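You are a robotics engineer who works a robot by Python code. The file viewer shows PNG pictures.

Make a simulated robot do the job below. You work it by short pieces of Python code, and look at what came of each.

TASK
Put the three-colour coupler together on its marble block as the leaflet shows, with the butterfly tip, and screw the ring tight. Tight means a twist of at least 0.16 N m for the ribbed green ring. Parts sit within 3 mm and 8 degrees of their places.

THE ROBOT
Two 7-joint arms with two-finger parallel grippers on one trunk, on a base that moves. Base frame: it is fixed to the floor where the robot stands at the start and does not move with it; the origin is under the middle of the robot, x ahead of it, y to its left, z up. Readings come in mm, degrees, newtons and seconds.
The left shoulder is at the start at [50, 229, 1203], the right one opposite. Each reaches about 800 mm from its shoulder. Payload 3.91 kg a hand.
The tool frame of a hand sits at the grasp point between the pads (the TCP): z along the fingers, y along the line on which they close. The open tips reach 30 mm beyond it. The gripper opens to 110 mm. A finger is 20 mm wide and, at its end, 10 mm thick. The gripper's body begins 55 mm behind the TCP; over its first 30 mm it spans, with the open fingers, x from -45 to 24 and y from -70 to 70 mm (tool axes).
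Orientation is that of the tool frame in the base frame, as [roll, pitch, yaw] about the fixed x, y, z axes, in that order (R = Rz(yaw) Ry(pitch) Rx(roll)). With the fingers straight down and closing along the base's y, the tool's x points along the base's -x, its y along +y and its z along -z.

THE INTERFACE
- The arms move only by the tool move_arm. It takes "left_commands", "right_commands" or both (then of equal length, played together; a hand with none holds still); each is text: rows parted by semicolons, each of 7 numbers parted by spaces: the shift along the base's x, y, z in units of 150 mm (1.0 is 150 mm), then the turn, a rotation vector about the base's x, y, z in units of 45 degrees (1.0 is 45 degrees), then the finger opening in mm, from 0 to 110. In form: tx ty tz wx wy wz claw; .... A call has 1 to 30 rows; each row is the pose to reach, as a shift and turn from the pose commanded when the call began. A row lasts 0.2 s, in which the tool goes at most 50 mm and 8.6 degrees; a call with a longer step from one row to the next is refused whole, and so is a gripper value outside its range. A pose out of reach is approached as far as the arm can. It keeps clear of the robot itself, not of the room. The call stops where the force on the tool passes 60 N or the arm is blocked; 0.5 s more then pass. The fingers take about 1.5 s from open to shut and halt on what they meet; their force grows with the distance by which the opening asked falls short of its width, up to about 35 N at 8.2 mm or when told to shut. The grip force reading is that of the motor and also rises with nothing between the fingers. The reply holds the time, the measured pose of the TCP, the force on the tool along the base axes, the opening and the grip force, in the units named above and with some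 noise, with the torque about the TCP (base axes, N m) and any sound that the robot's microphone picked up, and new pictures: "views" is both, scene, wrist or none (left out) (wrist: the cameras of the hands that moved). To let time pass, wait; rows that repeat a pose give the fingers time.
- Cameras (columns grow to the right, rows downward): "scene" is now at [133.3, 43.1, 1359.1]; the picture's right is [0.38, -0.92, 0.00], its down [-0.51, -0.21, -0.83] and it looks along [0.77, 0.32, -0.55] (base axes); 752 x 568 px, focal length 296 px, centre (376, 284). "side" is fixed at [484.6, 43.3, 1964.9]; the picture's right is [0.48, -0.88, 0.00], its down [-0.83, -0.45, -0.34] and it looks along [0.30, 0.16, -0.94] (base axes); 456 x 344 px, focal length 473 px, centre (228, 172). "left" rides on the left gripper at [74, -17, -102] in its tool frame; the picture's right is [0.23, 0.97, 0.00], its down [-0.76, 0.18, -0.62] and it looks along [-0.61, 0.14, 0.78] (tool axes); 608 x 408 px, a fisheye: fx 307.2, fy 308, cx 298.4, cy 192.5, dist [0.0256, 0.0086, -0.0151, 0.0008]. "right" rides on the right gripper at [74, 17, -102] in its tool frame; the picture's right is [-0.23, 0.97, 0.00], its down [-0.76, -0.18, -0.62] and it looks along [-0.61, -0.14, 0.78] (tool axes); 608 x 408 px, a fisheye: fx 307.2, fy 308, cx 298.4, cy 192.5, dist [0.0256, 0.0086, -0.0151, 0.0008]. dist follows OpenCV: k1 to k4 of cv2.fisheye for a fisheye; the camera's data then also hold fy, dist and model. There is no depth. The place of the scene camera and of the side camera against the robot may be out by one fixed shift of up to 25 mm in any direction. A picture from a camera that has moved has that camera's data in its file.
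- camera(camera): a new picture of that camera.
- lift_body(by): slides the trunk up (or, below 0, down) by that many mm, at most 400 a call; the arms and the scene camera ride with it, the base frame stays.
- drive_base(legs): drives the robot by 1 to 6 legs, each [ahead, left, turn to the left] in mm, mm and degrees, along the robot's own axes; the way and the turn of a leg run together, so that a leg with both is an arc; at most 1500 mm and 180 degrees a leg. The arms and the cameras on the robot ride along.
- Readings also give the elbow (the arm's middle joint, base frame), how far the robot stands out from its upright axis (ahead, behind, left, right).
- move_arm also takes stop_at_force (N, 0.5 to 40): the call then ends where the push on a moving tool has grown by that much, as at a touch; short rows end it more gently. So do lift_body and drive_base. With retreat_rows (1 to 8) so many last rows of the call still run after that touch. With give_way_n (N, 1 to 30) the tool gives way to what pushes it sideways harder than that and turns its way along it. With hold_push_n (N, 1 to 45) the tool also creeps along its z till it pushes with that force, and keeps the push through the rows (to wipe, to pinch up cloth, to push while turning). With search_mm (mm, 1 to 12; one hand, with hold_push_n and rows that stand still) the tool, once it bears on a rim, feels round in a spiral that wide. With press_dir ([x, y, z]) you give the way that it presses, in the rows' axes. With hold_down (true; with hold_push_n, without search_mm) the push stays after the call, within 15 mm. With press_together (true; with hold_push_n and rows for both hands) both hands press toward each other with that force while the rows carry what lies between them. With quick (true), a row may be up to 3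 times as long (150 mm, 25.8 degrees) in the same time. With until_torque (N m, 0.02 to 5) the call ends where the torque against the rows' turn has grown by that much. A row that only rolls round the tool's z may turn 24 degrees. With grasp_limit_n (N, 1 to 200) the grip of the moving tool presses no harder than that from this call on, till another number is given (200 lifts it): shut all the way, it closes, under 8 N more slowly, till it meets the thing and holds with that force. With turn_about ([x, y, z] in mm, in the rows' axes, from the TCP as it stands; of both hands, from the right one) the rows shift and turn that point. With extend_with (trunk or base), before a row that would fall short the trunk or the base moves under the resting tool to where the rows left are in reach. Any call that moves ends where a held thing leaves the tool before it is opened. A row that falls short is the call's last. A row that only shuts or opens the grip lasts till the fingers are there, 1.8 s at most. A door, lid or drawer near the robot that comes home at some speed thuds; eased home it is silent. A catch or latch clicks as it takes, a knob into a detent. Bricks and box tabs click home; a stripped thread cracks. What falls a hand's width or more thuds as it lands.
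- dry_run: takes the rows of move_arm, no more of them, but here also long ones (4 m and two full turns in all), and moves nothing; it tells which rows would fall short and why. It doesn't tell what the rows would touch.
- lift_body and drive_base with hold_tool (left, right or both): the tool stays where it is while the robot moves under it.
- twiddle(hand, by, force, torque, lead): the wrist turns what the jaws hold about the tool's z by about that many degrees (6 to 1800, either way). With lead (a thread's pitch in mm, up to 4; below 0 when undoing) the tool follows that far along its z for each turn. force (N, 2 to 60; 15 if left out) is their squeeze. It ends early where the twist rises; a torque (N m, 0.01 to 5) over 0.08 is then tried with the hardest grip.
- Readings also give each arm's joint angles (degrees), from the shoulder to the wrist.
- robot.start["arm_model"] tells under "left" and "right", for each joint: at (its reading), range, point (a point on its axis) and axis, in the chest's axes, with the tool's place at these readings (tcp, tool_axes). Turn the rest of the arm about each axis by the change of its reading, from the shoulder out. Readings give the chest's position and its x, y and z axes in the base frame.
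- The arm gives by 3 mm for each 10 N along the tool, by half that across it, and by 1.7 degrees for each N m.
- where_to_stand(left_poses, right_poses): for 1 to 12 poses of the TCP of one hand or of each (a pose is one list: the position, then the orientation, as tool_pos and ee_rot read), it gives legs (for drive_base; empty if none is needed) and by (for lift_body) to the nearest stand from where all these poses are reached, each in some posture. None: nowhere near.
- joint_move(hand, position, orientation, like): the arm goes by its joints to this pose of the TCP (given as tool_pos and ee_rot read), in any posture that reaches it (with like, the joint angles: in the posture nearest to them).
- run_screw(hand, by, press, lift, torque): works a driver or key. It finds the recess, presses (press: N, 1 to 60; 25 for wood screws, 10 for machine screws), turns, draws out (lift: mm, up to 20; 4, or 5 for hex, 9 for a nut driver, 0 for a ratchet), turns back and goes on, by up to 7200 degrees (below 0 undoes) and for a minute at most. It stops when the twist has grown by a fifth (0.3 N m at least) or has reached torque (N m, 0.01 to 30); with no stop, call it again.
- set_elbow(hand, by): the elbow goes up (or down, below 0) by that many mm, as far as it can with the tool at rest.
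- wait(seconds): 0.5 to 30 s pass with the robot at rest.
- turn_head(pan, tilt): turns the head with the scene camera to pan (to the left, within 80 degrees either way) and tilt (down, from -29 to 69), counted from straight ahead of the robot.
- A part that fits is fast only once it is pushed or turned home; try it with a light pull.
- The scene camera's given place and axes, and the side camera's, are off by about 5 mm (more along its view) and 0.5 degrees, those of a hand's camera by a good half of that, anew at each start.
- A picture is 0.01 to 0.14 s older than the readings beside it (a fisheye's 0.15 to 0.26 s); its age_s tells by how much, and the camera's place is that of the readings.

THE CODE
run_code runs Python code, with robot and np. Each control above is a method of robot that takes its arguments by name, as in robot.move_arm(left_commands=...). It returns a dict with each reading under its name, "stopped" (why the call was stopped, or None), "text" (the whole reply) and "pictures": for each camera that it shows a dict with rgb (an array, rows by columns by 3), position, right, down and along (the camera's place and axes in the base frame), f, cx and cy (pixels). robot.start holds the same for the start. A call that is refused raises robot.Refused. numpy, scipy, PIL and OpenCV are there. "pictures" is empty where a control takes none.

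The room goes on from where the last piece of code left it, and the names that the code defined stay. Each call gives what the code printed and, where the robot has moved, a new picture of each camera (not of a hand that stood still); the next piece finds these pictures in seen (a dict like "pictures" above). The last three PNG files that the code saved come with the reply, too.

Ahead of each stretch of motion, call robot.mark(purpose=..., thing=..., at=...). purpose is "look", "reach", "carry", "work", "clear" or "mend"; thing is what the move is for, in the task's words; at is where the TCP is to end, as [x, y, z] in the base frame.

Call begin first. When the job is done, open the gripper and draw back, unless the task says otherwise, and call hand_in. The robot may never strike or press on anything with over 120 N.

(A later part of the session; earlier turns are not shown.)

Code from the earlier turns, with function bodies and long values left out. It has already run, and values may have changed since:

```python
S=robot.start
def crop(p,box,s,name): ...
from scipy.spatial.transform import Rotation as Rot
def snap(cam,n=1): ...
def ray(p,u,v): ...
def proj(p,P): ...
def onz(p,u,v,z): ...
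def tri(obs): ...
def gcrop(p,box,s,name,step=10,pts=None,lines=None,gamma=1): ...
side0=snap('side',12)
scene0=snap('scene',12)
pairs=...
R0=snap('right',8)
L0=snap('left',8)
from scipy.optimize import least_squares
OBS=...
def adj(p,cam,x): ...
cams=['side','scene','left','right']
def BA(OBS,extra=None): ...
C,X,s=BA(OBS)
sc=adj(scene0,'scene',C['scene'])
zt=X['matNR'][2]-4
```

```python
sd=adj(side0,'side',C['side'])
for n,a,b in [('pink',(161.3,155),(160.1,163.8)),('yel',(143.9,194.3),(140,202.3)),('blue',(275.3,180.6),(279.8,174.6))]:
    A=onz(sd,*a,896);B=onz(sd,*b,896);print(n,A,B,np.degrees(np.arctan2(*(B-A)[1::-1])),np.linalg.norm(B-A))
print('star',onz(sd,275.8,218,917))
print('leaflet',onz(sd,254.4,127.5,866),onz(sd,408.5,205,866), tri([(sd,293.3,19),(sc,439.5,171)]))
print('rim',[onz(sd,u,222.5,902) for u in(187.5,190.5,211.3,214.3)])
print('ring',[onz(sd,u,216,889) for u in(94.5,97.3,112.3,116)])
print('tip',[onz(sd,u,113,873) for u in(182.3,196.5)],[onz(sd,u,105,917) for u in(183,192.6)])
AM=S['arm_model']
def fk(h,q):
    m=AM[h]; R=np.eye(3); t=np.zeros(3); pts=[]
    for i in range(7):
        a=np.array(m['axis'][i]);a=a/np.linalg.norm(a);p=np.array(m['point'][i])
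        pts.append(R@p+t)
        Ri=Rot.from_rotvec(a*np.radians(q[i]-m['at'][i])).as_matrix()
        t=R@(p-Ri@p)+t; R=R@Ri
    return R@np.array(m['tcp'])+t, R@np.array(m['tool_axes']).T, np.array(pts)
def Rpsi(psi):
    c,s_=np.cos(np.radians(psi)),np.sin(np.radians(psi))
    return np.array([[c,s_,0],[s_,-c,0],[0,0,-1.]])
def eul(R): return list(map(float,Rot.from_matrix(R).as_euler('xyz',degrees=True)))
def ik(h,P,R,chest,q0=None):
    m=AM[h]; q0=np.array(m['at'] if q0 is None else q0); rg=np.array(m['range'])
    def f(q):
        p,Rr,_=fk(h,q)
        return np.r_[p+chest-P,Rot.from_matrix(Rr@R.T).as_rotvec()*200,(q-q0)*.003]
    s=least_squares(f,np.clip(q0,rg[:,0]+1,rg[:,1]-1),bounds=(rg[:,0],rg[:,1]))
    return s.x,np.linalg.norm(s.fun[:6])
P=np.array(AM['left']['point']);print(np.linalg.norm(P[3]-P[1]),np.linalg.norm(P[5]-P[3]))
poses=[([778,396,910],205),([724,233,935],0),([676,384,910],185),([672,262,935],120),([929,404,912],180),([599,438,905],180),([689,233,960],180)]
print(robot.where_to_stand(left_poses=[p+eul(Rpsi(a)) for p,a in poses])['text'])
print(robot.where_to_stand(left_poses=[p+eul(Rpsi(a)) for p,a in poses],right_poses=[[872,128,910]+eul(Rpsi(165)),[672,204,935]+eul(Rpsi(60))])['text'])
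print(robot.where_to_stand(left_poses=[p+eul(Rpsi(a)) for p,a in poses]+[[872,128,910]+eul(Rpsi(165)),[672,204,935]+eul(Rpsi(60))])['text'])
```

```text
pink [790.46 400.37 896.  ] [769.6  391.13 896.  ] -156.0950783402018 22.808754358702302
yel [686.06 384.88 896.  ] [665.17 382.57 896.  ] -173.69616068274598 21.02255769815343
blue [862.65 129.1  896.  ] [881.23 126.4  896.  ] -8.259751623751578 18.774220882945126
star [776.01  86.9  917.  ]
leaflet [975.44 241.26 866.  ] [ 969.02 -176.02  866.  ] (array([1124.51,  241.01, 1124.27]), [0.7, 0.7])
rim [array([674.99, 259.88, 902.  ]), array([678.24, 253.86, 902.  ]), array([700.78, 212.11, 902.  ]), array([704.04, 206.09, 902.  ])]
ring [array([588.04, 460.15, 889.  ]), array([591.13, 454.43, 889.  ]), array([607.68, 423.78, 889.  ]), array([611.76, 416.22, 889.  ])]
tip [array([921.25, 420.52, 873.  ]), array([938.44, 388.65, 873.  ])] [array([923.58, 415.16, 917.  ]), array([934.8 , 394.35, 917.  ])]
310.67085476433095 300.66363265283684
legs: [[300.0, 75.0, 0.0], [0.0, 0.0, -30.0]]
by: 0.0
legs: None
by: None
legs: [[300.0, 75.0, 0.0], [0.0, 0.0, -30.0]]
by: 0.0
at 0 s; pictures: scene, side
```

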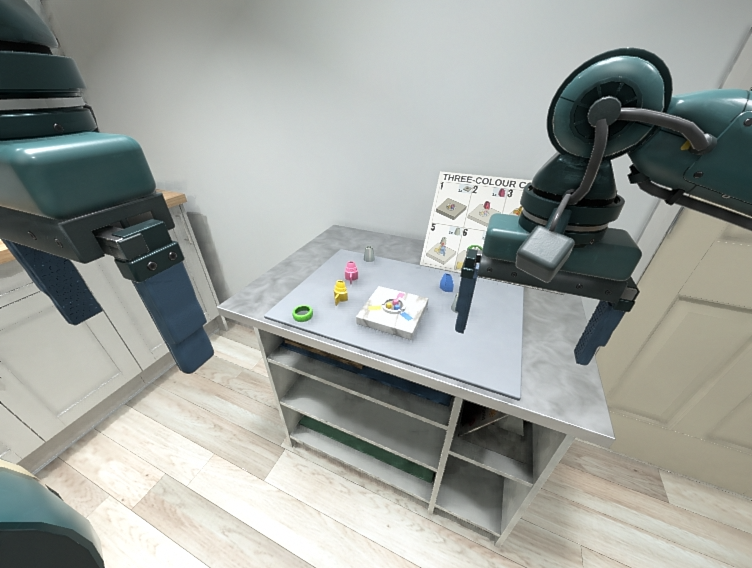

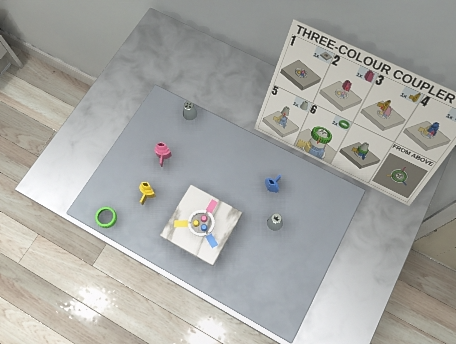

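```python
for u in range(20,600,60): print(u,onz(L0,u,0,0),onz(L0,u,0,250),onz(L0,u,0,850))
print('shelf',tri([(sc,448,451),(R0,326,92)]),tri([(sc,430,514),(R0,322,60)]),tri([(sc,447,427),(R0,339,108)]))
for uv in[(0,343),(100,343),(200,343),(260,343)]: print(onz(sd,*uv,0),onz(sd,*uv,250))
def ikw(h,P,psi,base,cz=1203,q0=None,R=None):
    Rb=Rot.from_euler('z',base[2],degrees=True).as_matrix()
    Pl=Rb.T@(np.array(P,float)-[base[0],base[1],0])
    return ik(h,Pl,Rb.T@(Rpsi(psi) if R is None else R),np.array([0,0,cz]),q0)
seq=[('pink',[778,396,910],204),('',[750,300,980],280),('',[724,233,935],360),('',[700,300,1000],270),('yel',[676,384,910],186),('',[672,262,935],120),('blue',[872,128,910],171),('',[672,204,935],60),('tip',[929,404,912],150),('',[689,233,975],150),('ring',[599,438,905],180),('',[689,233,960],180)]
for base in [(300,200,0),(250,130,-20),(220,130,-30),(240,60,-30)]:
    q=None;print(base)
    for n,P,a in seq:
        q,e=ikw('left',P,a,base,q0=q);print(' ',n,P,a,q.round(0),round(e,1))
```

```text
20 [  281.53 -1165.12     0.  ] [ 256.02 -897.53  250.  ] [ 194.8  -255.32  850.  ]
80 [ 307.87 -731.98   -0.  ] [ 277.41 -545.85  250.  ] [204.3  -99.14 850.  ]
140 [ 305.28 -402.04    0.  ] [ 275.31 -277.97  250.  ] [203.37  19.82 850.  ]
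200 [ 284.06 -125.23    0.  ] [258.08 -53.22 250.  ] [195.72 119.63 850.  ]
260 [247.25 123.29   0.  ] [228.19 148.57 250.  ] [182.44 209.24 850.  ]
320 [194.6  359.44   0.  ] [185.44 340.31 250.  ] [163.46 294.38 850.  ]
380 [123.44 596.2    0.  ] [127.67 532.54 250.  ] [137.8  379.75 850.  ]
440 [ 28.11 847.17   0.  ] [ 50.26 736.31 250.  ] [103.43 470.24 850.  ]
500 [-102.66 1130.74    0.  ] [-55.91 966.55 250.  ] [ 56.28 572.49 850.  ]
560 [-293.41 1479.62    0.  ] [-210.79 1249.82  250.  ] [-12.5  698.28 850.  ]
shelf (array([642.8 ,  28.3 , 452.89]), [1.9, 1.9]) (array([ 741.61,   39.62, -278.4 ]), [6.5, 6.5]) (array([652.62,  48.54, 552.01]), [0.5, 0.5])
[ 68.82 838.06   0.  ] [122.99 737.76 250.  ]
[254.01 495.46   0.  ] [284.5  438.98 250.  ]
[439.07 153.12   0.  ] [445.88 140.42 250.  ]
[550.03 -52.16   0.  ] [542.65 -38.61 250.  ]
(300, 200, 0)
  pink [778, 396, 910] 204 [ -66.  147.   38.  100.  -73.   47. -104.] 21.5
   [750, 300, 980] 280 [-66. 147.  56. 108. -77.  59. -13.] 35.4
   [724, 233, 935] 360 [-66. 147.  52. 117. -83.  46.  76.] 88.0
   [700, 300, 1000] 270 [-66. 147.  60. 115. -78.  65. -15.] 15.3
  yel [676, 384, 910] 186 [ -66.  145.   39.  119.  -88.   49. -100.] 0.0
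   [672, 262, 935] 120 [ -66.  147.   51.  123.  -86.   49. -157.] 58.1
  blue [872, 128, 910] 171 [ -66.  147.   52.  107.  -80.   33. -123.] 217.7
   [672, 204, 935] 60 [ -66.  147.   47.  136. -125.   39. -172.] 126.4
  tip [929, 404, 912] 150 [ -66.  147.   38.   85.  -66.   41. -172.] 99.1
   [689, 233, 975] 150 [ -66.  147.   59.  120.  -81.   54. -130.] 66.3
  ring [599, 438, 905] 180 [ -66.  125.   36.  135. -105.   57. -102.] 0.0
   [689, 233, 960] 180 [-66. 147.  57. 121. -83.  51. -99.] 71.3
(250, 130, -20)
  pink [778, 396, 910] 204 [ -47.  125.    7.  100.  -68.   44. -118.] 0.0
   [750, 300, 980] 280 [-38. 147.   4. 111. -49.  38. -36.] 0.0
   [724, 233, 935] 360 [-51. 147.  19. 113. -68.  39.  68.] 0.0
   [700, 300, 1000] 270 [-33. 126.  17. 123. -74.  57. -26.] 0.0
  yel [676, 384, 910] 186 [ -31.  116.   -6.  124.  -91.   46. -114.] 0.0
   [672, 262, 935] 120 [ -48.  136.   20.  126.  -84.   44. -159.] 0.0
  blue [872, 128, 910] 171 [ -66.  147.   37.   87.  -64.   43. -132.] 70.8
   [672, 204, 935] 60 [ -52.  147.   21.  134. -119.   36. -172.] 55.5
  tip [929, 404, 912] 150 [ -66.  132.   26.   74.  -68.   49. -172.] 49.1
   [689, 233, 975] 150 [ -45.  139.   25.  122.  -74.   49. -134.] 0.0
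  ring [599, 438, 905] 180 [ -21.  130.  -36.  135. -102.   22. -113.] 0.0
   [689, 233, 960] 180 [ -44.  147.   18.  122.  -69.   39. -106.] 0.0
(220, 130, -30)
  pink [778, 396, 910] 204 [ -22.  101.   -7.  100.  -84.   60. -116.] 0.0
   [750, 300, 980] 280 [-26. 124.  -2. 112. -68.  52. -28.] 0.0
   [724, 233, 935] 360 [-42. 147.  -1. 115. -55.  29.  57.] 0.0
   [700, 300, 1000] 270 [-15. 130. -11. 124. -67.  48. -34.] 0.0
  yel [676, 384, 910] 186 [ -13.  121.  -33.  123.  -84.   35. -120.] 0.0
   [672, 262, 935] 120 [ -35.  131.   -1.  127.  -83.   39. -163.] 0.0
  blue [872, 128, 910] 171 [ -66.  147.   26.   77.  -51.   46. -141.] 28.6
   [672, 204, 935] 60 [ -43.  147.    2.  134. -120.   24. -172.] 45.1
  tip [929, 404, 912] 150 [ -66.  116.   32.   72.  -77.   56. -172.] 48.4
   [689, 233, 975] 150 [ -48.  110.   33.  124.  -87.   69. -133.] 0.0
  ring [599, 438, 905] 180 [ -66.   47.   54.  133. -114.   88. -144.] 0.0
   [689, 233, 960] 180 [ -66.  106.   52.  124.  -93.   74. -102.] 0.0
(240, 60, -30)
  pink [778, 396, 910] 204 [  -6.  111.  -36.   99.  -70.   47. -131.] 0.0
   [750, 300, 980] 280 [-23. 144. -29. 115. -36.  30. -61.] 0.0
   [724, 233, 935] 360 [-35. 147. -17. 121. -48.  21.  42.] 0.0
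   [700, 300, 1000] 270 [ -3. 135. -33. 127. -62.  41. -49.] 0.0
  yel [676, 384, 910] 186 [   2.  122.  -55.  122.  -79.   31. -137.] 0.0
   [672, 262, 935] 120 [ -11.  119.  -25.  132.  -90.   44. -172.] 0.0
  blue [872, 128, 910] 171 [ -64.  145.   18.   79.  -46.   46. -148.] 0.0
   [672, 204, 935] 60 [ -36.  147.  -16.  137. -131.   14. -172.] 33.0
  tip [929, 404, 912] 150 [ -66.  105.   37.   74.  -88.   60. -172.] 58.9
   [689, 233, 975] 150 [ -57.   86.   50.  130.  -96.   86. -143.] 0.0
  ring [599, 438, 905] 180 [ -66.   36.   62.  127. -113.   91. -163.] 0.0
   [689, 233, 960] 180 [ -66.   87.   55.  130.  -98.   82. -112.] 0.0
at 0 s; pictures: none, as the robot has not moved
```

```python
def ikg(h,P,psi,base,cz=1203,n=12,R=None):
    rg=np.array(AM[h]['range']);out=[];rs=np.random.RandomState(0)
    for i in range(n):
        q0=rg[:,0]+rs.rand(7)*(rg[:,1]-rg[:,0])
        q,e=ikw(h,P,psi,base,cz,q0,R)
        if e<1: out.append(q)
    return out
for base in [(310,200,0),(300,100,-20)]:
  print(base)
  for h,q,sq in [('left',[60,50,60,90,70,80,0],[s_ for s_ in seq]),('left',[60,50,-60,90,-70,80,0],[s_ for s_ in seq]),('right',AM['right']['at'],[('blue',[872,128,910],171),('',[672,204,935],60),('blue',[872,128,910],351),('',[672,204,935],240)])]:
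    print(h)
    q0=q
    for n,P,a in sq:
        best=None
        for j7 in(-120,0,120):
            q,e=ikw(h,P,a,base,q0=list(q0[:6])+[j7])
            c=e+np.linalg.norm(q[:6]-q0[:6])*.01
            if best is None or c<best[2]: best=(q,e,c)
        q,e,_=best
        print(' ',n,P,a,q.round(0),round(e,1),'elbow',fk(h,q)[2][3].round())
```

```text
(310, 200, 0)
left
  pink [778, 396, 910] 204 [  28.  -23.   14.   98.  149.  115. -172.] 20.8 elbow [ 202.  112. -244.]
   [750, 300, 980] 280 [ 114.  -23.  147.   75.   57.   79. -110.] 123.9 elbow [322. 118. 101.]
   [724, 233, 935] 360 [ 78. -23. 147.   2.  34. 105.  23.] 142.5 elbow [330. 118. -75.]
   [700, 300, 1000] 270 [ 125.  -23.  147.  101.   66.   75. -143.] 145.1 elbow [298. 118. 151.]
  yel [676, 384, 910] 186 [116. -23. 147. 114.  82.  57. 111.] 86.4 elbow [317. 118. 112.]
   [672, 262, 935] 120 [112. -23. 147. 100.  76.  74.  60.] 176.1 elbow [324. 118.  95.]
  blue [872, 128, 910] 171 [ 81. -23. 147.   6.  45.  78. 172.] 86.9 elbow [333. 118. -63.]
   [672, 204, 935] 60 [  66.   17.  -80.  108. -111.   99.  147.] 0.0 elbow [ 328.  300. -118.]
  tip [929, 404, 912] 150 [ 71. -23.  66.  45. 114.  89. 131.] 0.0 elbow [329. 125. -87.]
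   [689, 233, 975] 150 [  7. -23. -25. 118. 156. 115. 162.] 74.2 elbow [ 104.  100. -278.]
  ring [599, 438, 905] 180 [118. -23. 147. 134. 100.  50.  78.] 51.4 elbow [314. 118. 120.]
   [689, 233, 960] 180 [ 96. -23. 147.  42.  51.  96. 172.] 187.4 elbow [340. 118.  12.]
left
  pink [778, 396, 910] 204 [  66.   43.  -77.   98. -108.   89. -103.] 0.0 elbow [273. 425. -93.]
   [750, 300, 980] 280 [  76.   31.  -79.  103. -101.   96.  -10.] 0.0 elbow [318. 374. -61.]
   [724, 233, 935] 360 [  75.   21.  -87.  101. -104.   90.   79.] 0.0 elbow [336. 323. -74.]
   [700, 300, 1000] 270 [ 77.  34. -77. 114. -98.  99. -11.] 0.0 elbow [311. 387. -57.]
  yel [676, 384, 910] 186 [  60.   50.  -76.  121. -111.   91. -106.] 0.0 elbow [ 236.  455. -102.]
   [672, 262, 935] 120 [  72.   29.  -86.  115. -106.   92. -155.] 0.0 elbow [319. 360. -84.]
  blue [872, 128, 910] 171 [  78.  -17.  -89.   27.  -99.   82. -145.] 0.0 elbow [335. 120. -59.]
   [672, 204, 935] 60 [  71.   17.  -84.  108. -108.   95.  149.] 0.0 elbow [335. 303. -99.]
  tip [929, 404, 912] 150 [  94.   15. -131.   45.  -57.   66.  172.] 0.0 elbow [354. 293.   9.]
   [689, 233, 975] 150 [  76.   22.  -82.  110. -101.   96. -124.] 0.0 elbow [336. 329. -67.]
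  ring [599, 438, 905] 180 [  51.   67.  -73.  137. -115.   87. -112.] 0.0 elbow [159. 508. -82.]
   [689, 233, 960] 180 [  73.   22.  -82.  109. -104.   97.  -95.] 0.0 elbow [332. 329. -82.]
right
  blue [872, 128, 910] 171 [  79.   13.  -90.   61.  -98.   82. -123.] 0.0 elbow [ 350. -281.  -60.]
   [672, 204, 935] 60 [  77.   16.  -91.  106. -103.   89.   31.] 0.0 elbow [ 345. -296.  -69.]
  blue [872, 128, 910] 351 [ 80.  13. -92.  61. -97.  81.  58.] 0.0 elbow [ 351. -281.  -56.]
   [672, 204, 935] 240 [  80.   16.  -95.  106. -101.   86. -149.] 0.0 elbow [ 349. -295.  -52.]
(300, 100, -20)
left
  pink [778, 396, 910] 204 [ 70. -20.  89. 111. 110.  91. 134.] 0.0 elbow [ 330.  142. -103.]
   [750, 300, 980] 280 [  59.  -23.   64.  114.  111.  115. -141.] 50.0 elbow [ 306.  124. -142.]
   [724, 233, 935] 360 [124. -23. 147. 123.  80.  45. -59.] 26.9 elbow [300. 118. 148.]
   [700, 300, 1000] 270 [142. -11. 147. 143.  97.  30. 172.] 45.1 elbow [253. 181. 230.]
  yel [676, 384, 910] 186 [ 91. -23. 114. 132. 106.  72.  94.] 0.0 elbow [343. 125.  -5.]
   [672, 262, 935] 120 [125. -23. 147. 136.  92.  44.  44.] 21.0 elbow [296. 118. 154.]
  blue [872, 128, 910] 171 [ 44. -23.  29.  81. 141. 111. 167.] 0.0 elbow [ 262.  117. -197.]
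   [672, 204, 935] 60 [  31.   54.  -42.  134. -116.  107.  142.] 0.0 elbow [ 163.  473. -156.]
  tip [929, 404, 912] 150 [ 74.  -3.  85.  69. 107.  88. 104.] 0.0 elbow [349. 234. -85.]
   [689, 233, 975] 150 [134. -23. 147. 132.  77.  47.  88.] 36.9 elbow [271. 118. 187.]
  ring [599, 438, 905] 180 [ 60. -16.  99. 140. 122. 101.  77.] 0.0 elbow [ 312.  161. -153.]
   [689, 233, 960] 180 [130. -23. 147. 132.  81.  47. 115.] 36.9 elbow [282. 118. 174.]
left
  pink [778, 396, 910] 204 [  51.   88.  -69.  111.  -98.   73. -112.] 0.0 elbow [ 78. 538. -13.]
   [750, 300, 980] 280 [ 59.  79. -63. 123. -97.  90. -17.] 0.0 elbow [120. 530. -31.]
   [724, 233, 935] 360 [  59.   68.  -72.  125. -105.   88.   76.] 0.0 elbow [170. 508. -64.]
   [700, 300, 1000] 270 [ 59.  85. -61. 134. -93.  91. -21.] 0.0 elbow [ 94. 536. -15.]
  yel [676, 384, 910] 186 [  48.  100.  -76.  132. -104.   65. -118.] 0.0 elbow [ 26. 537.  28.]
   [672, 262, 935] 120 [  54.   77.  -70.  137. -107.   85. -161.] 0.0 elbow [126. 527. -47.]
  blue [872, 128, 910] 171 [  71.   39.  -79.   81. -105.   87. -127.] 0.0 elbow [292. 407. -80.]
   [672, 204, 935] 60 [  56.   63.  -70.  134. -109.   92.  148.] 0.0 elbow [185. 496. -84.]
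  tip [929, 404, 912] 150 [ 103.   60. -133.   69.  -71.   64.  172.] 0.0 elbow [214. 491.  25.]
   [689, 233, 975] 150 [  60.   70.  -66.  134. -100.   94. -128.] 0.0 elbow [162. 514. -54.]
  ring [599, 438, 905] 180 [  48.  118.  -91.  140. -109.   51. -132.] 0.0 elbow [-45. 512.  86.]
   [689, 233, 960] 180 [  58.   69.  -67.  134. -103.   92.  -98.] 0.0 elbow [161. 513. -61.]
right
  blue [872, 128, 910] 171 [  77.  -23.  -90.   36. -102.   73. -131.] 55.5 elbow [320. -90. -63.]
   [672, 204, 935] 60 [  74.  -23.  -90.   71. -107.   89.   14.] 10.0 elbow [316. -90. -79.]
  blue [872, 128, 910] 351 [  77.  -23.  -90.   36. -102.   73.   49.] 55.5 elbow [320. -90. -63.]
   [672, 204, 935] 240 [  74.  -23.  -90.   71. -107.   89. -166.] 10.0 elbow [316. -90. -79.]
at 0 s; pictures: none, as the robot has not moved
```

```python
seq=[('pink',[778,396,910],204),('',[724,233,935],360),('yel',[676,384,910],186),('',[672,262,935],120),('blue',[872,128,910],351),('',[672,204,935],240),('tip',[929,404,912],180),('',[689,233,975],180),('ring',[599,438,905],180),('',[599,438,1020],180),('',[689,233,960],180)]
q0=[66,43,-77,98,-108,89]
for n,P,a in seq:
    q,e=ikw('left',P,a,(310,140,0),q0=list(q0[:6])+[a-295]);print(n,P,a,q.round(),round(e,1))
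robot.mark(purpose='reach',thing='pink part of the coupler',at=[530,415,1226])
r=robot.drive_base(legs=[[310,140,0]])
print(r['text'])
```

```text
pink [778, 396, 910] 204 [  66.   51.  -76.   98. -105.   87. -110.] 0.0
 [724, 233, 935] 360 [  68.   31.  -79.  107. -108.   95.   73.] 0.0
yel [676, 384, 910] 186 [  62.   61.  -78.  122. -108.   86. -114.] 0.0
 [672, 262, 935] 120 [  66.   39.  -79.  120. -108.   95. -162.] 0.0
blue [872, 128, 910] 351 [  74.   -2.  -80.   47. -109.   87.   39.] 0.0
 [672, 204, 935] 240 [  67.   28.  -80.  115. -109.   97.  -36.] 0.0
tip [929, 404, 912] 180 [  75.   25.  -76.   45. -105.   85. -161.] 0.0
 [689, 233, 975] 180 [  71.   33.  -77.  116. -103.   99. -100.] 0.0
ring [599, 438, 905] 180 [  58.   80.  -82.  135. -111.   77. -123.] 0.0
 [599, 438, 1020] 180 [  72.   83.  -69.  139.  -89.   93. -124.] 0.0
 [689, 233, 960] 180 [  70.   33.  -78.  115. -105.   98. -101.] 0.0
t: 2.3
left_tool_pos: [528.3, 415.0, 1227.5]
left_ee_rot: [180.0, 0.1, 179.7]
left_ft_force: [-0.4, 0.3, 0.8]
left_torque: [0.02, -0.03, -0.03]
left_grip_width: 109.7
left_grasp_force: 0.3
left_joint angles: [20.6, 124.6, 20.8, 133.6, -36.6, 94.0, -134.3]
left_elbow: [313.2, 621.2, 1379.8]
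right_tool_pos: [722.5, 140.3, 1146.7]
right_ee_rot: [179.9, 0.0, 179.7]
right_ft_force: [-0.2, -0.3, 0.1]
right_torque: [0.03, -0.01, 0.02]
right_grip_width: 110.2
right_grasp_force: 0.1
right_joint angles: [98.8, 13.0, -76.3, 91.8, -80.6, 105.3, -98.9]
right_elbow: [657.7, -139.9, 1256.9]
trunk travel left (down, up): [-423.0, 80.0]
robot x, y, heading: [307.6, 140.7, -0.1]
stands out: [461.0, 295.0, 553.0, 340.0]
chest position: [306.5, 139.2, 1202.5]
chest axes: [[1.0, -0.0032, 0.0008], [0.0032, 1.0, 0.0004], [-0.0008, -0.0004, 1.0]]
head pan, tilt: [22.5, 33.7]
at 2 s; pictures: scene, right, left, side
```

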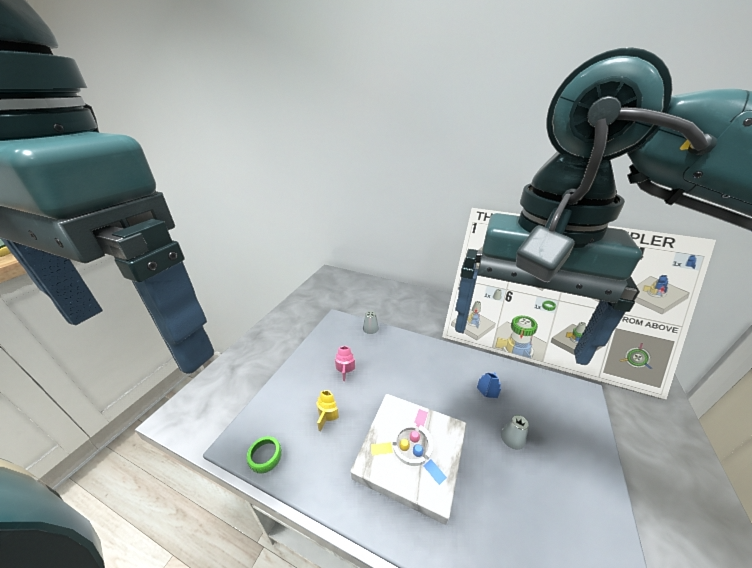

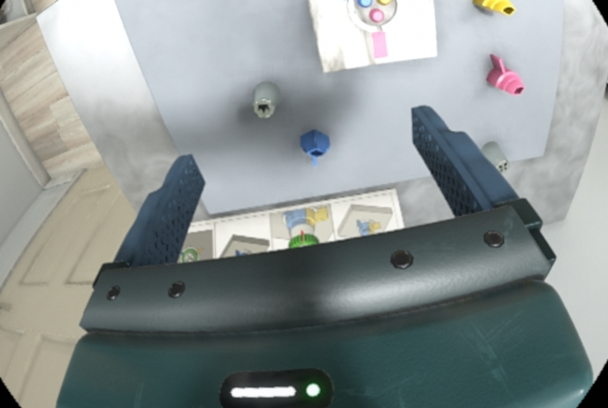

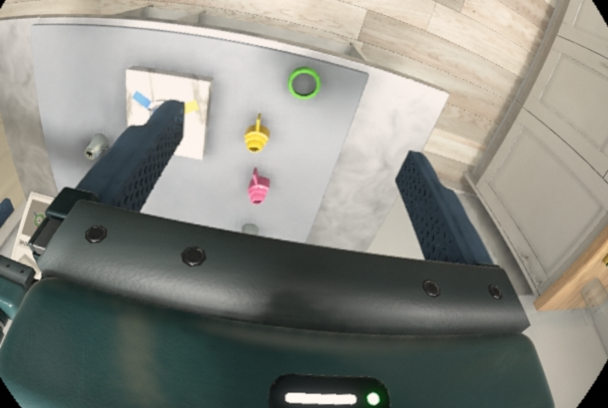

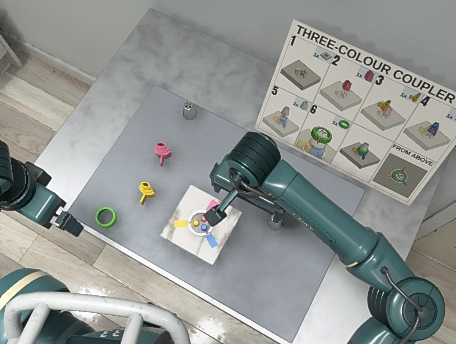

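```python
R1=snap('right',8);L1=snap('left',8);scene1=snap('scene',8)
gcrop(R1,(240,0,540,180),4.5,'a.png')
gcrop(L1,(110,55,380,215),5,'b.png')
gcrop(scene1,(235,300,535,530),4.5,'c.png')
```

```text
at 2 s; pictures: a.png, b.png, c.png
```

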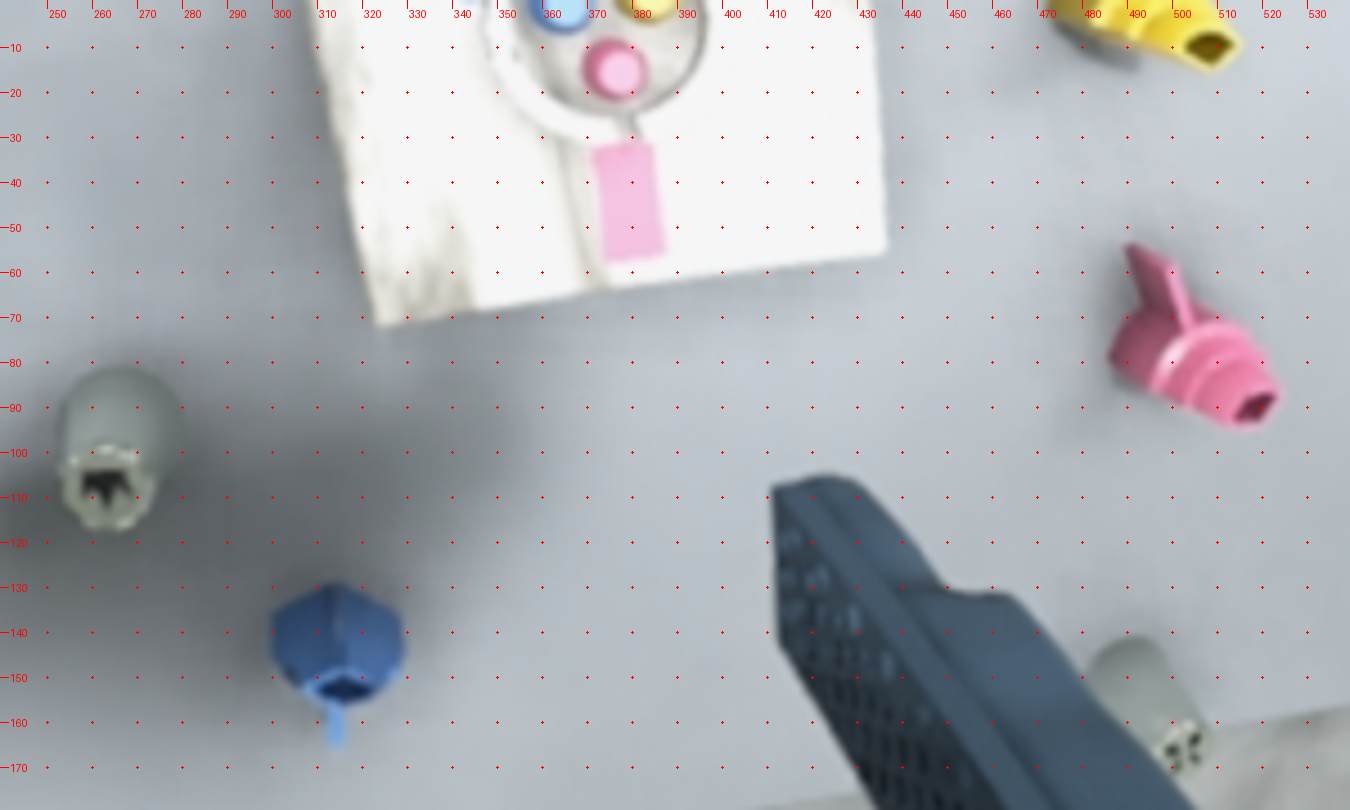

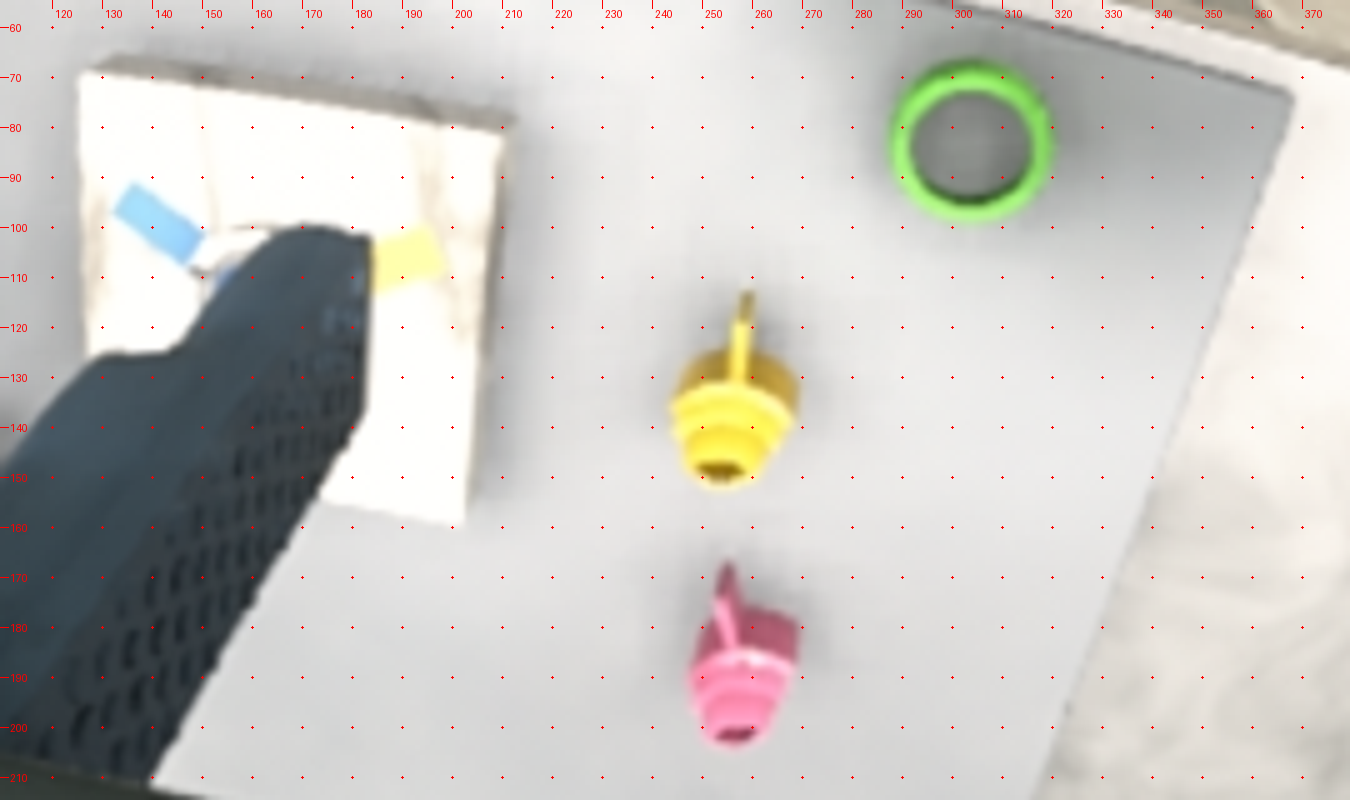

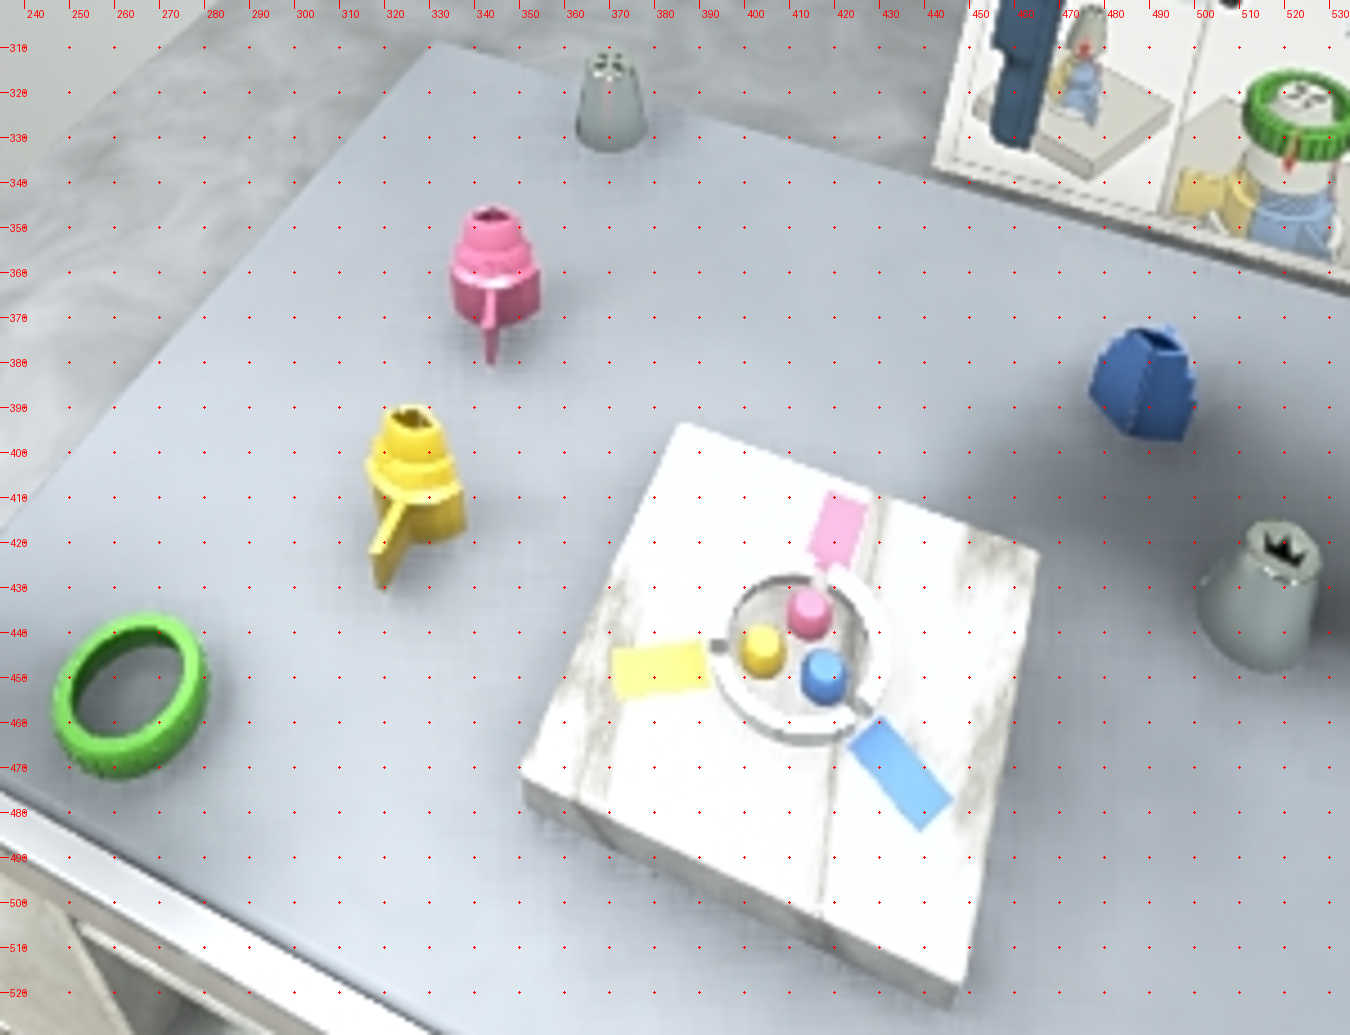

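```python
def add(cam,p,d):
    for k,v in d.items(): OBS.append((k,cam,p,v))
add('right',R1,{'blkFR':(323.3,72.3),'blkFL':(436.7,55.8),'pinkpeg':(376.7,15.5),'yeltop':(508,9.8),'pinktop':(518.5,89.8),'bluetop':(315.5,152.7),'bftip':(502.3,166),'pinkfinbot':(490.3,53.7),'pinkfintop':(499.7,58.3),'bluefintop':(314.3,165.7),'pinkmark':(380.3,56.8),'blueapex':(313.7,129),'star':(263,107.5)})
add('left',L1,{'blkNR':(125.3,68.7),'blkNL':(209.8,81.7),'blkFL':(202.6,159.7),'bluemark':(134.3,93.8),'yelmark':(197.2,103.5),'ringtop':(303.5,84),'yeltop':(253.5,148.6),'pinktop':(256.7,201.2),'yelfinbot':(259,112.7),'yelfintop':(258,118.8),'pinkfinbot':(255.3,166.8),'pinkfintop':(253.8,174),'matNL':(368.7,74)})
add('scene',scene1,{'blkFL':(385.7,393.2),'blkFR':(465.7,422.7),'blkNR':(448.7,518.3),'blkNL':(350.2,470.8),'pinkpeg':(414.6,433.5),'yelpeg':(404,441.8),'bluepeg':(417.8,447.3),'yelmark':(371,449.4),'bluemark':(442.6,480.5),'pinkmark':(423.2,410),'pinktop':(343.6,347.4),'yeltop':(325.2,392.5),'bluetop':(491.8,375),'bftip':(370,314),'star':(520,421.3),'pinkfinbot':(343.6,380.6),'pinkfintop':(343,372),'yelfinbot':(319.2,430.3),'yelfintop':(318.2,422.5),'bluefintop':(494,371.6),'blueapex':(486.3,397),'ringtop':(262.4,451.6)})
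def BA(OBS,extra=None,X0d={}):
    cnt={}
    for o in OBS: cnt[o[0]]=cnt.get(o[0],0)+1
    OBS=[o for o in OBS if cnt[o[0]]>1]
    names=sorted({o[0] for o in OBS}); pics=[]
    for o in OBS:
        if not any(o[2] is p[1] for p in pics): pics.append((o[1],o[2]))
    X0=np.array([tri([(o[2],*o[3]) for o in OBS if o[0]==n])[0] for n in names])
    G=[([names.index(o[0]) for o in OBS if o[2] is p],np.array([o[3] for o in OBS if o[2] is p])) for c,p in pics]
    n0=27+6*len(pics)
    def un(x):
        C={c:x[3+6*i:9+6*i].copy() for i,c in enumerate(cams)}
        for c in('side','scene'): C[c][:3]+=x[:3]
        return C,x[27:n0].reshape(-1,6),x[n0:].reshape(-1,3)
    def f(x):
        C,D,X=un(x); r=[x[:3]/12]
        for i,c in enumerate(cams):
            s=1 if i<2 else .55
            r+=[x[3+6*i:6+6*i]/(4*s),x[6+6*i:9+6*i]/(.4*s)]
        r.append((D/[.6,.6,.6,.08,.08,.08]).ravel())
        for (c,p),(ix,uv),d in zip(pics,G,D): r.append(((proj(adj(p,c,C[c]+d),X[ix])-uv)/.4).ravel())
        if extra: r.append(extra(dict(zip(names,X))))
        return np.concatenate(r)
    s=least_squares(f,np.r_[np.zeros(n0),X0.ravel()],loss='soft_l1',x_scale='jac')
    C,D,X=un(s.x)
    for (c,p),(ix,uv),d in zip(pics,G,D):
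        e=proj(adj(p,c,C[c]+d),X[ix])-uv
        print(c,d,'rms',np.sqrt((e**2).mean()).round(2),[(names[i],ee.round(1)) for i,ee in zip(ix,e) if abs(ee).max()>1])
    return C,dict(zip(names,X))
C,X=BA(OBS)
print(C)
for k,v in X.items(): print(k,v)
for n in('pink','yel','blue'):
    d=X[n+'fintop']-X[n+'top'];print(n,np.degrees(np.arctan2(d[1],d[0])),np.hypot(*d[:2]))
```

```text
side [ 0.    0.03 -0.   -0.   -0.    0.01] rms 0.24 []
scene [ 0.26 -0.04 -0.03  0.01  0.01  0.  ] rms 0.18 []
right [-0.19 -0.11 -0.28  0.02  0.01  0.01] rms 0.41 []
left [-0.    0.02  0.   -0.   -0.   -0.01] rms 0.18 []
right [ 0.1   0.05  0.12 -0.01 -0.01  0.  ] rms 0.16 []
left [ 0.01  0.05  0.12 -0.01  0.   -0.02] rms 0.2 []
scene [-0.25  0.03  0.01 -0.   -0.01  0.  ] rms 0.28 []
{'side': array([  5.11,  10.18, -11.71,  -0.02,  -0.07,   0.23]), 'scene': array([  5.18,   8.09, -12.42,   0.24,   0.01,   0.09]), 'left': array([ 0.06,  1.04,  2.45, -0.13,  0.01, -0.24]), 'right': array([-1.25, -0.71, -3.08,  0.11,  0.02,  0.15])}
bftip [922.6  401.3  922.68]
blkFL [754.36 300.02 903.26]
blkFR [752.24 162.56 902.26]
blkNL [617.72 301.19 901.71]
blkNR [615.11 163.2  901.13]
blueapex [836.45 134.1  873.52]
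bluefintop [878.82 126.25 899.25]
bluemark [653.92 179.22 903.23]
bluepeg [679.33 221.7  912.1 ]
bluetop [840.58 134.06 929.43]
matNL [562.18 529.62 872.95]
matNR [556.05 -63.27 869.9 ]
pinkfinbot [765.89 389.96 880.27]
pinkfintop [765.56 390.1  903.71]
pinkmark [745.43 230.32 905.4 ]
pinkpeg [696.63 231.4  913.43]
pinktop [799.13 403.79 931.81]
ringtop [595.58 436.17 894.52]
star [771.28  87.04 922.21]
yelfinbot [662.56 380.59 879.32]
yelfintop [663.79 381.1  899.94]
yelmark [654.41 285.69 904.66]
yelpeg [679.19 242.58 912.55]
yeltop [698.56 383.83 930.97]
pink -157.81534845182105 36.256821954847915
yel -175.52021442379925 34.88012739022792
blue -11.545980684582206 39.02770944981141
at 2 s; pictures: none, as the robot has not moved
```

```python
from scipy.spatial.transform import Slerp
from scipy.interpolate import PchipInterpolator
def state(n=4):
    rs=[robot.camera(camera='side') for i in range(n)]
    return rs
print(robot.camera(camera='side')['text'])
last=r
def pose(h,r=None):
    r=r or last
    return np.array(r[h+'_tool_pos'],float),Rot.from_euler('xyz',r[h+'_ee_rot'],degrees=True).as_matrix()
CMD={h:pose(h)+(110.,) for h in('left','right')}
def fmt(rows): return '; '.join(' '.join(f'{v:.5f}' for v in r_) for r_ in rows)
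def plan(h,wps,n=None,v=44,w=8.0,ease=.25):
    # wps: list of (pos,R,open); smooth path through them
    P0,R0_,g0=CMD[h]
    Ps=np.array([P0]+[w_[0] for w_ in wps],float); Rs=[R0_]+[w_[1] for w_ in wps]; gs=[g0]+[w_[2] for w_ in wps]
    d=[max(np.linalg.norm(Ps[i+1]-Ps[i])/v,np.degrees(Rot.from_matrix(Rs[i+1]@Rs[i].T).magnitude())/w,.3) for i in range(len(wps))]
    T=np.r_[0,np.cumsum(d)]; fp=PchipInterpolator(T,Ps); fr=Slerp(T,Rot.from_matrix(np.array(Rs)))
    for m in ([n] if n else range(1,61)):
        u=np.arange(1,m+1)/m; u=u-ease*np.sin(2*np.pi*u)/(2*np.pi); t=np.clip(u*T[-1],0,T[-1])
        P=fp(t);R=fr(t);g=np.interp(t,T,gs)
        dp=np.linalg.norm(np.diff(np.vstack([P0,P]),axis=0),axis=1)
        RR=Rot.concatenate([Rot.from_matrix(R0_),R]); dr=np.degrees((RR[1:]*RR[:-1].inv()).magnitude())
        if dp.max()<=min(49,v*1.12) and dr.max()<=8.5: break
    rv=(R*Rot.from_matrix(R0_).inv()).as_rotvec(degrees=True)
    return np.c_[(P-P0)/150,rv/45,g],(Ps[-1],Rs[-1],gs[-1])
def show(r,h='left'):
    P,R=pose(h,r)
    print('t',r['t'],'stop',r['stopped'],'| pos',P,'psi %.2f'%(np.degrees(np.arctan2(R[1,0],R[0,0]))%360),'z',(R[:2,2]*57.3),'F',r[h+'_ft_force'],'T',r[h+'_torque'],'w',r[h+'_grip_width'],'g',r[h+'_grasp_force'])
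Rpark=Rot.from_euler('x',42,degrees=True).as_matrix()@Rpsi(270)
Rpark=Rot.from_euler('z',-8,degrees=True).as_matrix()@Rpark
Ppark=np.array([660,0,1045.])
rl,el=plan('left',[([745,396,1080],Rpsi(198),55),([775,394,975],Rpsi(202.3),34)])
rr,er=plan('right',[(Ppark,Rpark,110)])
n=max(len(rl),len(rr));print(len(rl),len(rr))
rl,el=plan('left',[([745,396,1080],Rpsi(198),55),([775,394,975],Rpsi(202.3),34)],n=n);rr,er=plan('right',[(Ppark,Rpark,110)],n=n)
d=robot.dry_run(left_commands=fmt(rl),right_commands=fmt(rr));print(d['text'])
print(ikw('right',Ppark,0,(307,140,0),R=Rpark,q0=[90,30,-76,110,-80,105,0]))
```

```text
taken
10 14
right hand would fall short: row 11, 12, 13, 14 (row 11: joint 7 at its end (1 is at the shoulder); short by 6.0 mm and 3.0 degrees; another posture of the arm reaches the last pose; with extend_with the robot looks for a place from which the rows are in reach)
(array([ 79.5 ,  71.02, -82.11, 131.27, -75.44,  52.31, 151.73]), np.float64(0.0008337915447398694))
at 2 s; pictures: scene, side
```

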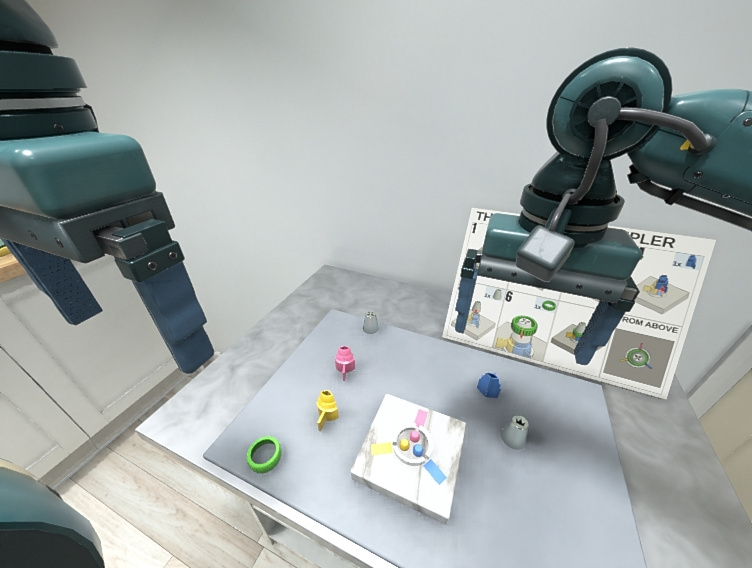

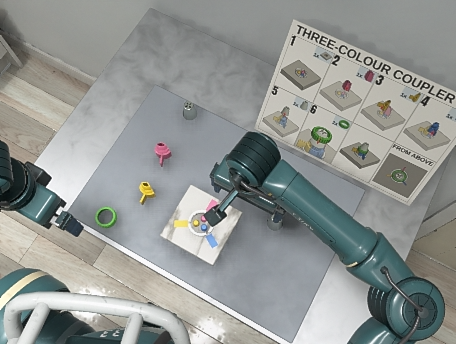

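```python
def row(h,P,R,g):
    P0,R0_,g0=CMD[h]
    return np.r_[(np.array(P)-P0)/150,Rot.from_matrix(R@R0_.T).as_rotvec(degrees=True)/45,g]
for tilt,Pp in[(45,[665,0,1040.]),(45,[690,0,1040.])]:
    Rp=Rot.from_euler('x',tilt,degrees=True).as_matrix()@Rpsi(180)
    rr,er=plan('right',[(np.array(Pp),Rp,110)],n=10)
    print(robot.dry_run(right_commands=fmt(rr))['text'],ikw('right',Pp,0,(307,140,0),R=Rp,q0=[90,30,-76,110,-80,105,-100]))
sq=[([745,396,1080],198),([775,394,912],202),([750,300,990],280),([720,231,940],359),([700,300,1000],270),([672,382,912],185),([668,261,940],120),([780,200,1020],240),([870,128,912],349),([667,201,940],240)]
print(robot.dry_run(left_commands=fmt([row('left',P,Rpsi(a),30) for P,a in sq[:9]]))['text'])
```

```text
every row is in reach (array([  66.28,   68.49,  -69.14,  126.  ,  -69.53,   57.65, -131.75]), np.float64(0.0003601785389607078))
every row is in reach (array([  64.88,   64.76,  -66.4 ,  120.54,  -69.57,   60.55, -133.25]), np.float64(0.0003364598211994023))
left hand would fall short: row 4, 5, 7, 8, 9 (row 4: joint 1, 2 at its end (1 is at the shoulder); short by 74.0 mm and 63.0 degrees; another posture of the arm reaches the last pose; with extend_with the robot looks for a place from which the rows are in reach)
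at 2 s; pictures: scene, side
```

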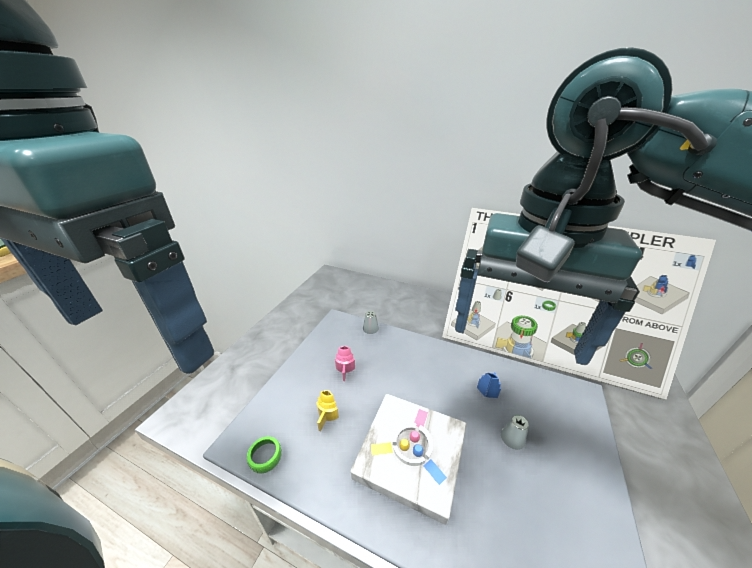

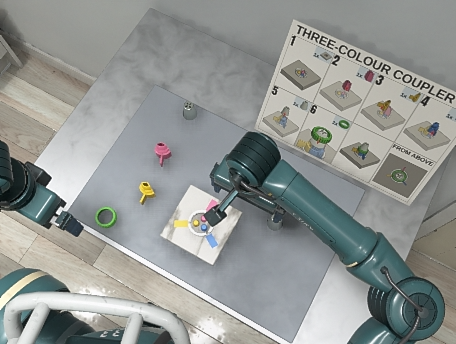

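```python
Pg=[775,394,990]
qg,e=ikw('left',Pg,202.3,(307,140,0),q0=[76,52,-74,100,-95,90,-110]);print(qg,e)
qa=np.array(last['left_joint angles'])
path=[fk('left',qa+(qg-qa)*t) for t in np.linspace(0,1,11)]
for p,R_,_ in path: print((p+[307,140,1203]).round(),R_[:,2])
Rp=Rot.from_euler('x',45,degrees=True).as_matrix()@Rpsi(180)
if min(p[0][2] for p in path)+1203>=985:
    rr,er=plan('right',[(np.array([670,-10,1045.]),Rp,110)])
    rl,el=plan('left',[(CMD['left'][0]+[70,-5,-40],Rpsi(184),34)],n=len(rr))
    robot.mark(purpose='reach',thing='pink part of the coupler',at=Pg)
    last=robot.move_arm(left_commands=fmt(rl),right_commands=fmt(rr));CMD['right']=er;show(last);show(last,'right')
    last=robot.joint_move(hand='left',position=Pg,orientation=eul(Rpsi(202.3)),like=[float(v) for v in qg])
    CMD['left']=(np.array(Pg,float),Rpsi(202.3),34.)
    print(last['text'])
```

```text
[  76.67   52.09  -76.57  100.9   -97.48   94.31 -110.13] 1.4102161123549095e-05
[ 527.  415. 1227.] [-0. -0. -1.]
[ 552.  442. 1222.] [ 0.06 -0.1  -0.99]
[ 576.  467. 1208.] [ 0.09 -0.19 -0.98]
[ 601.  485. 1186.] [ 0.11 -0.26 -0.96]
[ 628.  493. 1158.] [ 0.11 -0.31 -0.95]
[ 655.  492. 1126.] [ 0.09 -0.33 -0.94]
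[ 682.  481. 1093.] [ 0.06 -0.33 -0.94]
[ 708.  463. 1062.] [ 0.03 -0.3  -0.95]
[ 732.  440. 1033.] [-0.   -0.23 -0.97]
[ 754.  416. 1009.] [-0.02 -0.13 -0.99]
[775. 394. 990.] [-0. -0. -1.]
t 4.7 stop None | pos [ 598.2  410.7 1187.4] psi 184.20 z [-0.01  0.1 ] F [-0.2, 0.0, 0.3] T [-0.01, 0.02, 0.03] w 33.6 g 0.1
t 4.7 stop None | pos [ 671.    -7.9 1045.3] psi 180.20 z [-0.07 40.52] F [0.1, 0.1, 0.2] T [-0.02, 0.01, -0.02] w 110.2 g 0.1
t: 8.1
left_tool_pos: [775.3, 393.4, 989.6]
left_ee_rot: [179.9, 0.0, -157.8]
left_ft_force: [0.1, 0.5, 0.5]
left_torque: [-0.03, -0.01, -0.01]
left_grip_width: 33.6
left_grasp_force: 0.0
left_joint angles: [75.9, 52.2, -75.5, 101.3, -97.8, 95.0, -110.1]
left_elbow: [563.7, 602.4, 1159.9]
right_tool_pos: [671.2, -7.9, 1045.3]
right_ee_rot: [135.0, 0.1, -179.8]
right_ft_force: [1.2, 0.5, -0.6]
right_torque: [-0.01, 0.01, -0.01]
right_grip_width: 110.2
right_grasp_force: 0.1
right_joint angles: [64.3, 68.5, -65.3, 124.4, -68.2, 60.3, -133.3]
right_elbow: [476.4, -370.7, 1152.3]
trunk travel left (down, up): [-423.0, 80.0]
robot x, y, heading: [311.1, 140.6, -0.2]
stands out: [515.0, 295.0, 530.0, 578.0]
chest position: [307.5, 139.1, 1201.9]
chest axes: [[1.0, -0.0031, -0.0001], [0.0031, 1.0, 0.0], [0.0001, 0.0, 1.0]]
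head pan, tilt: [22.5, 33.7]
at 8 s; pictures: scene, right, left, side
```

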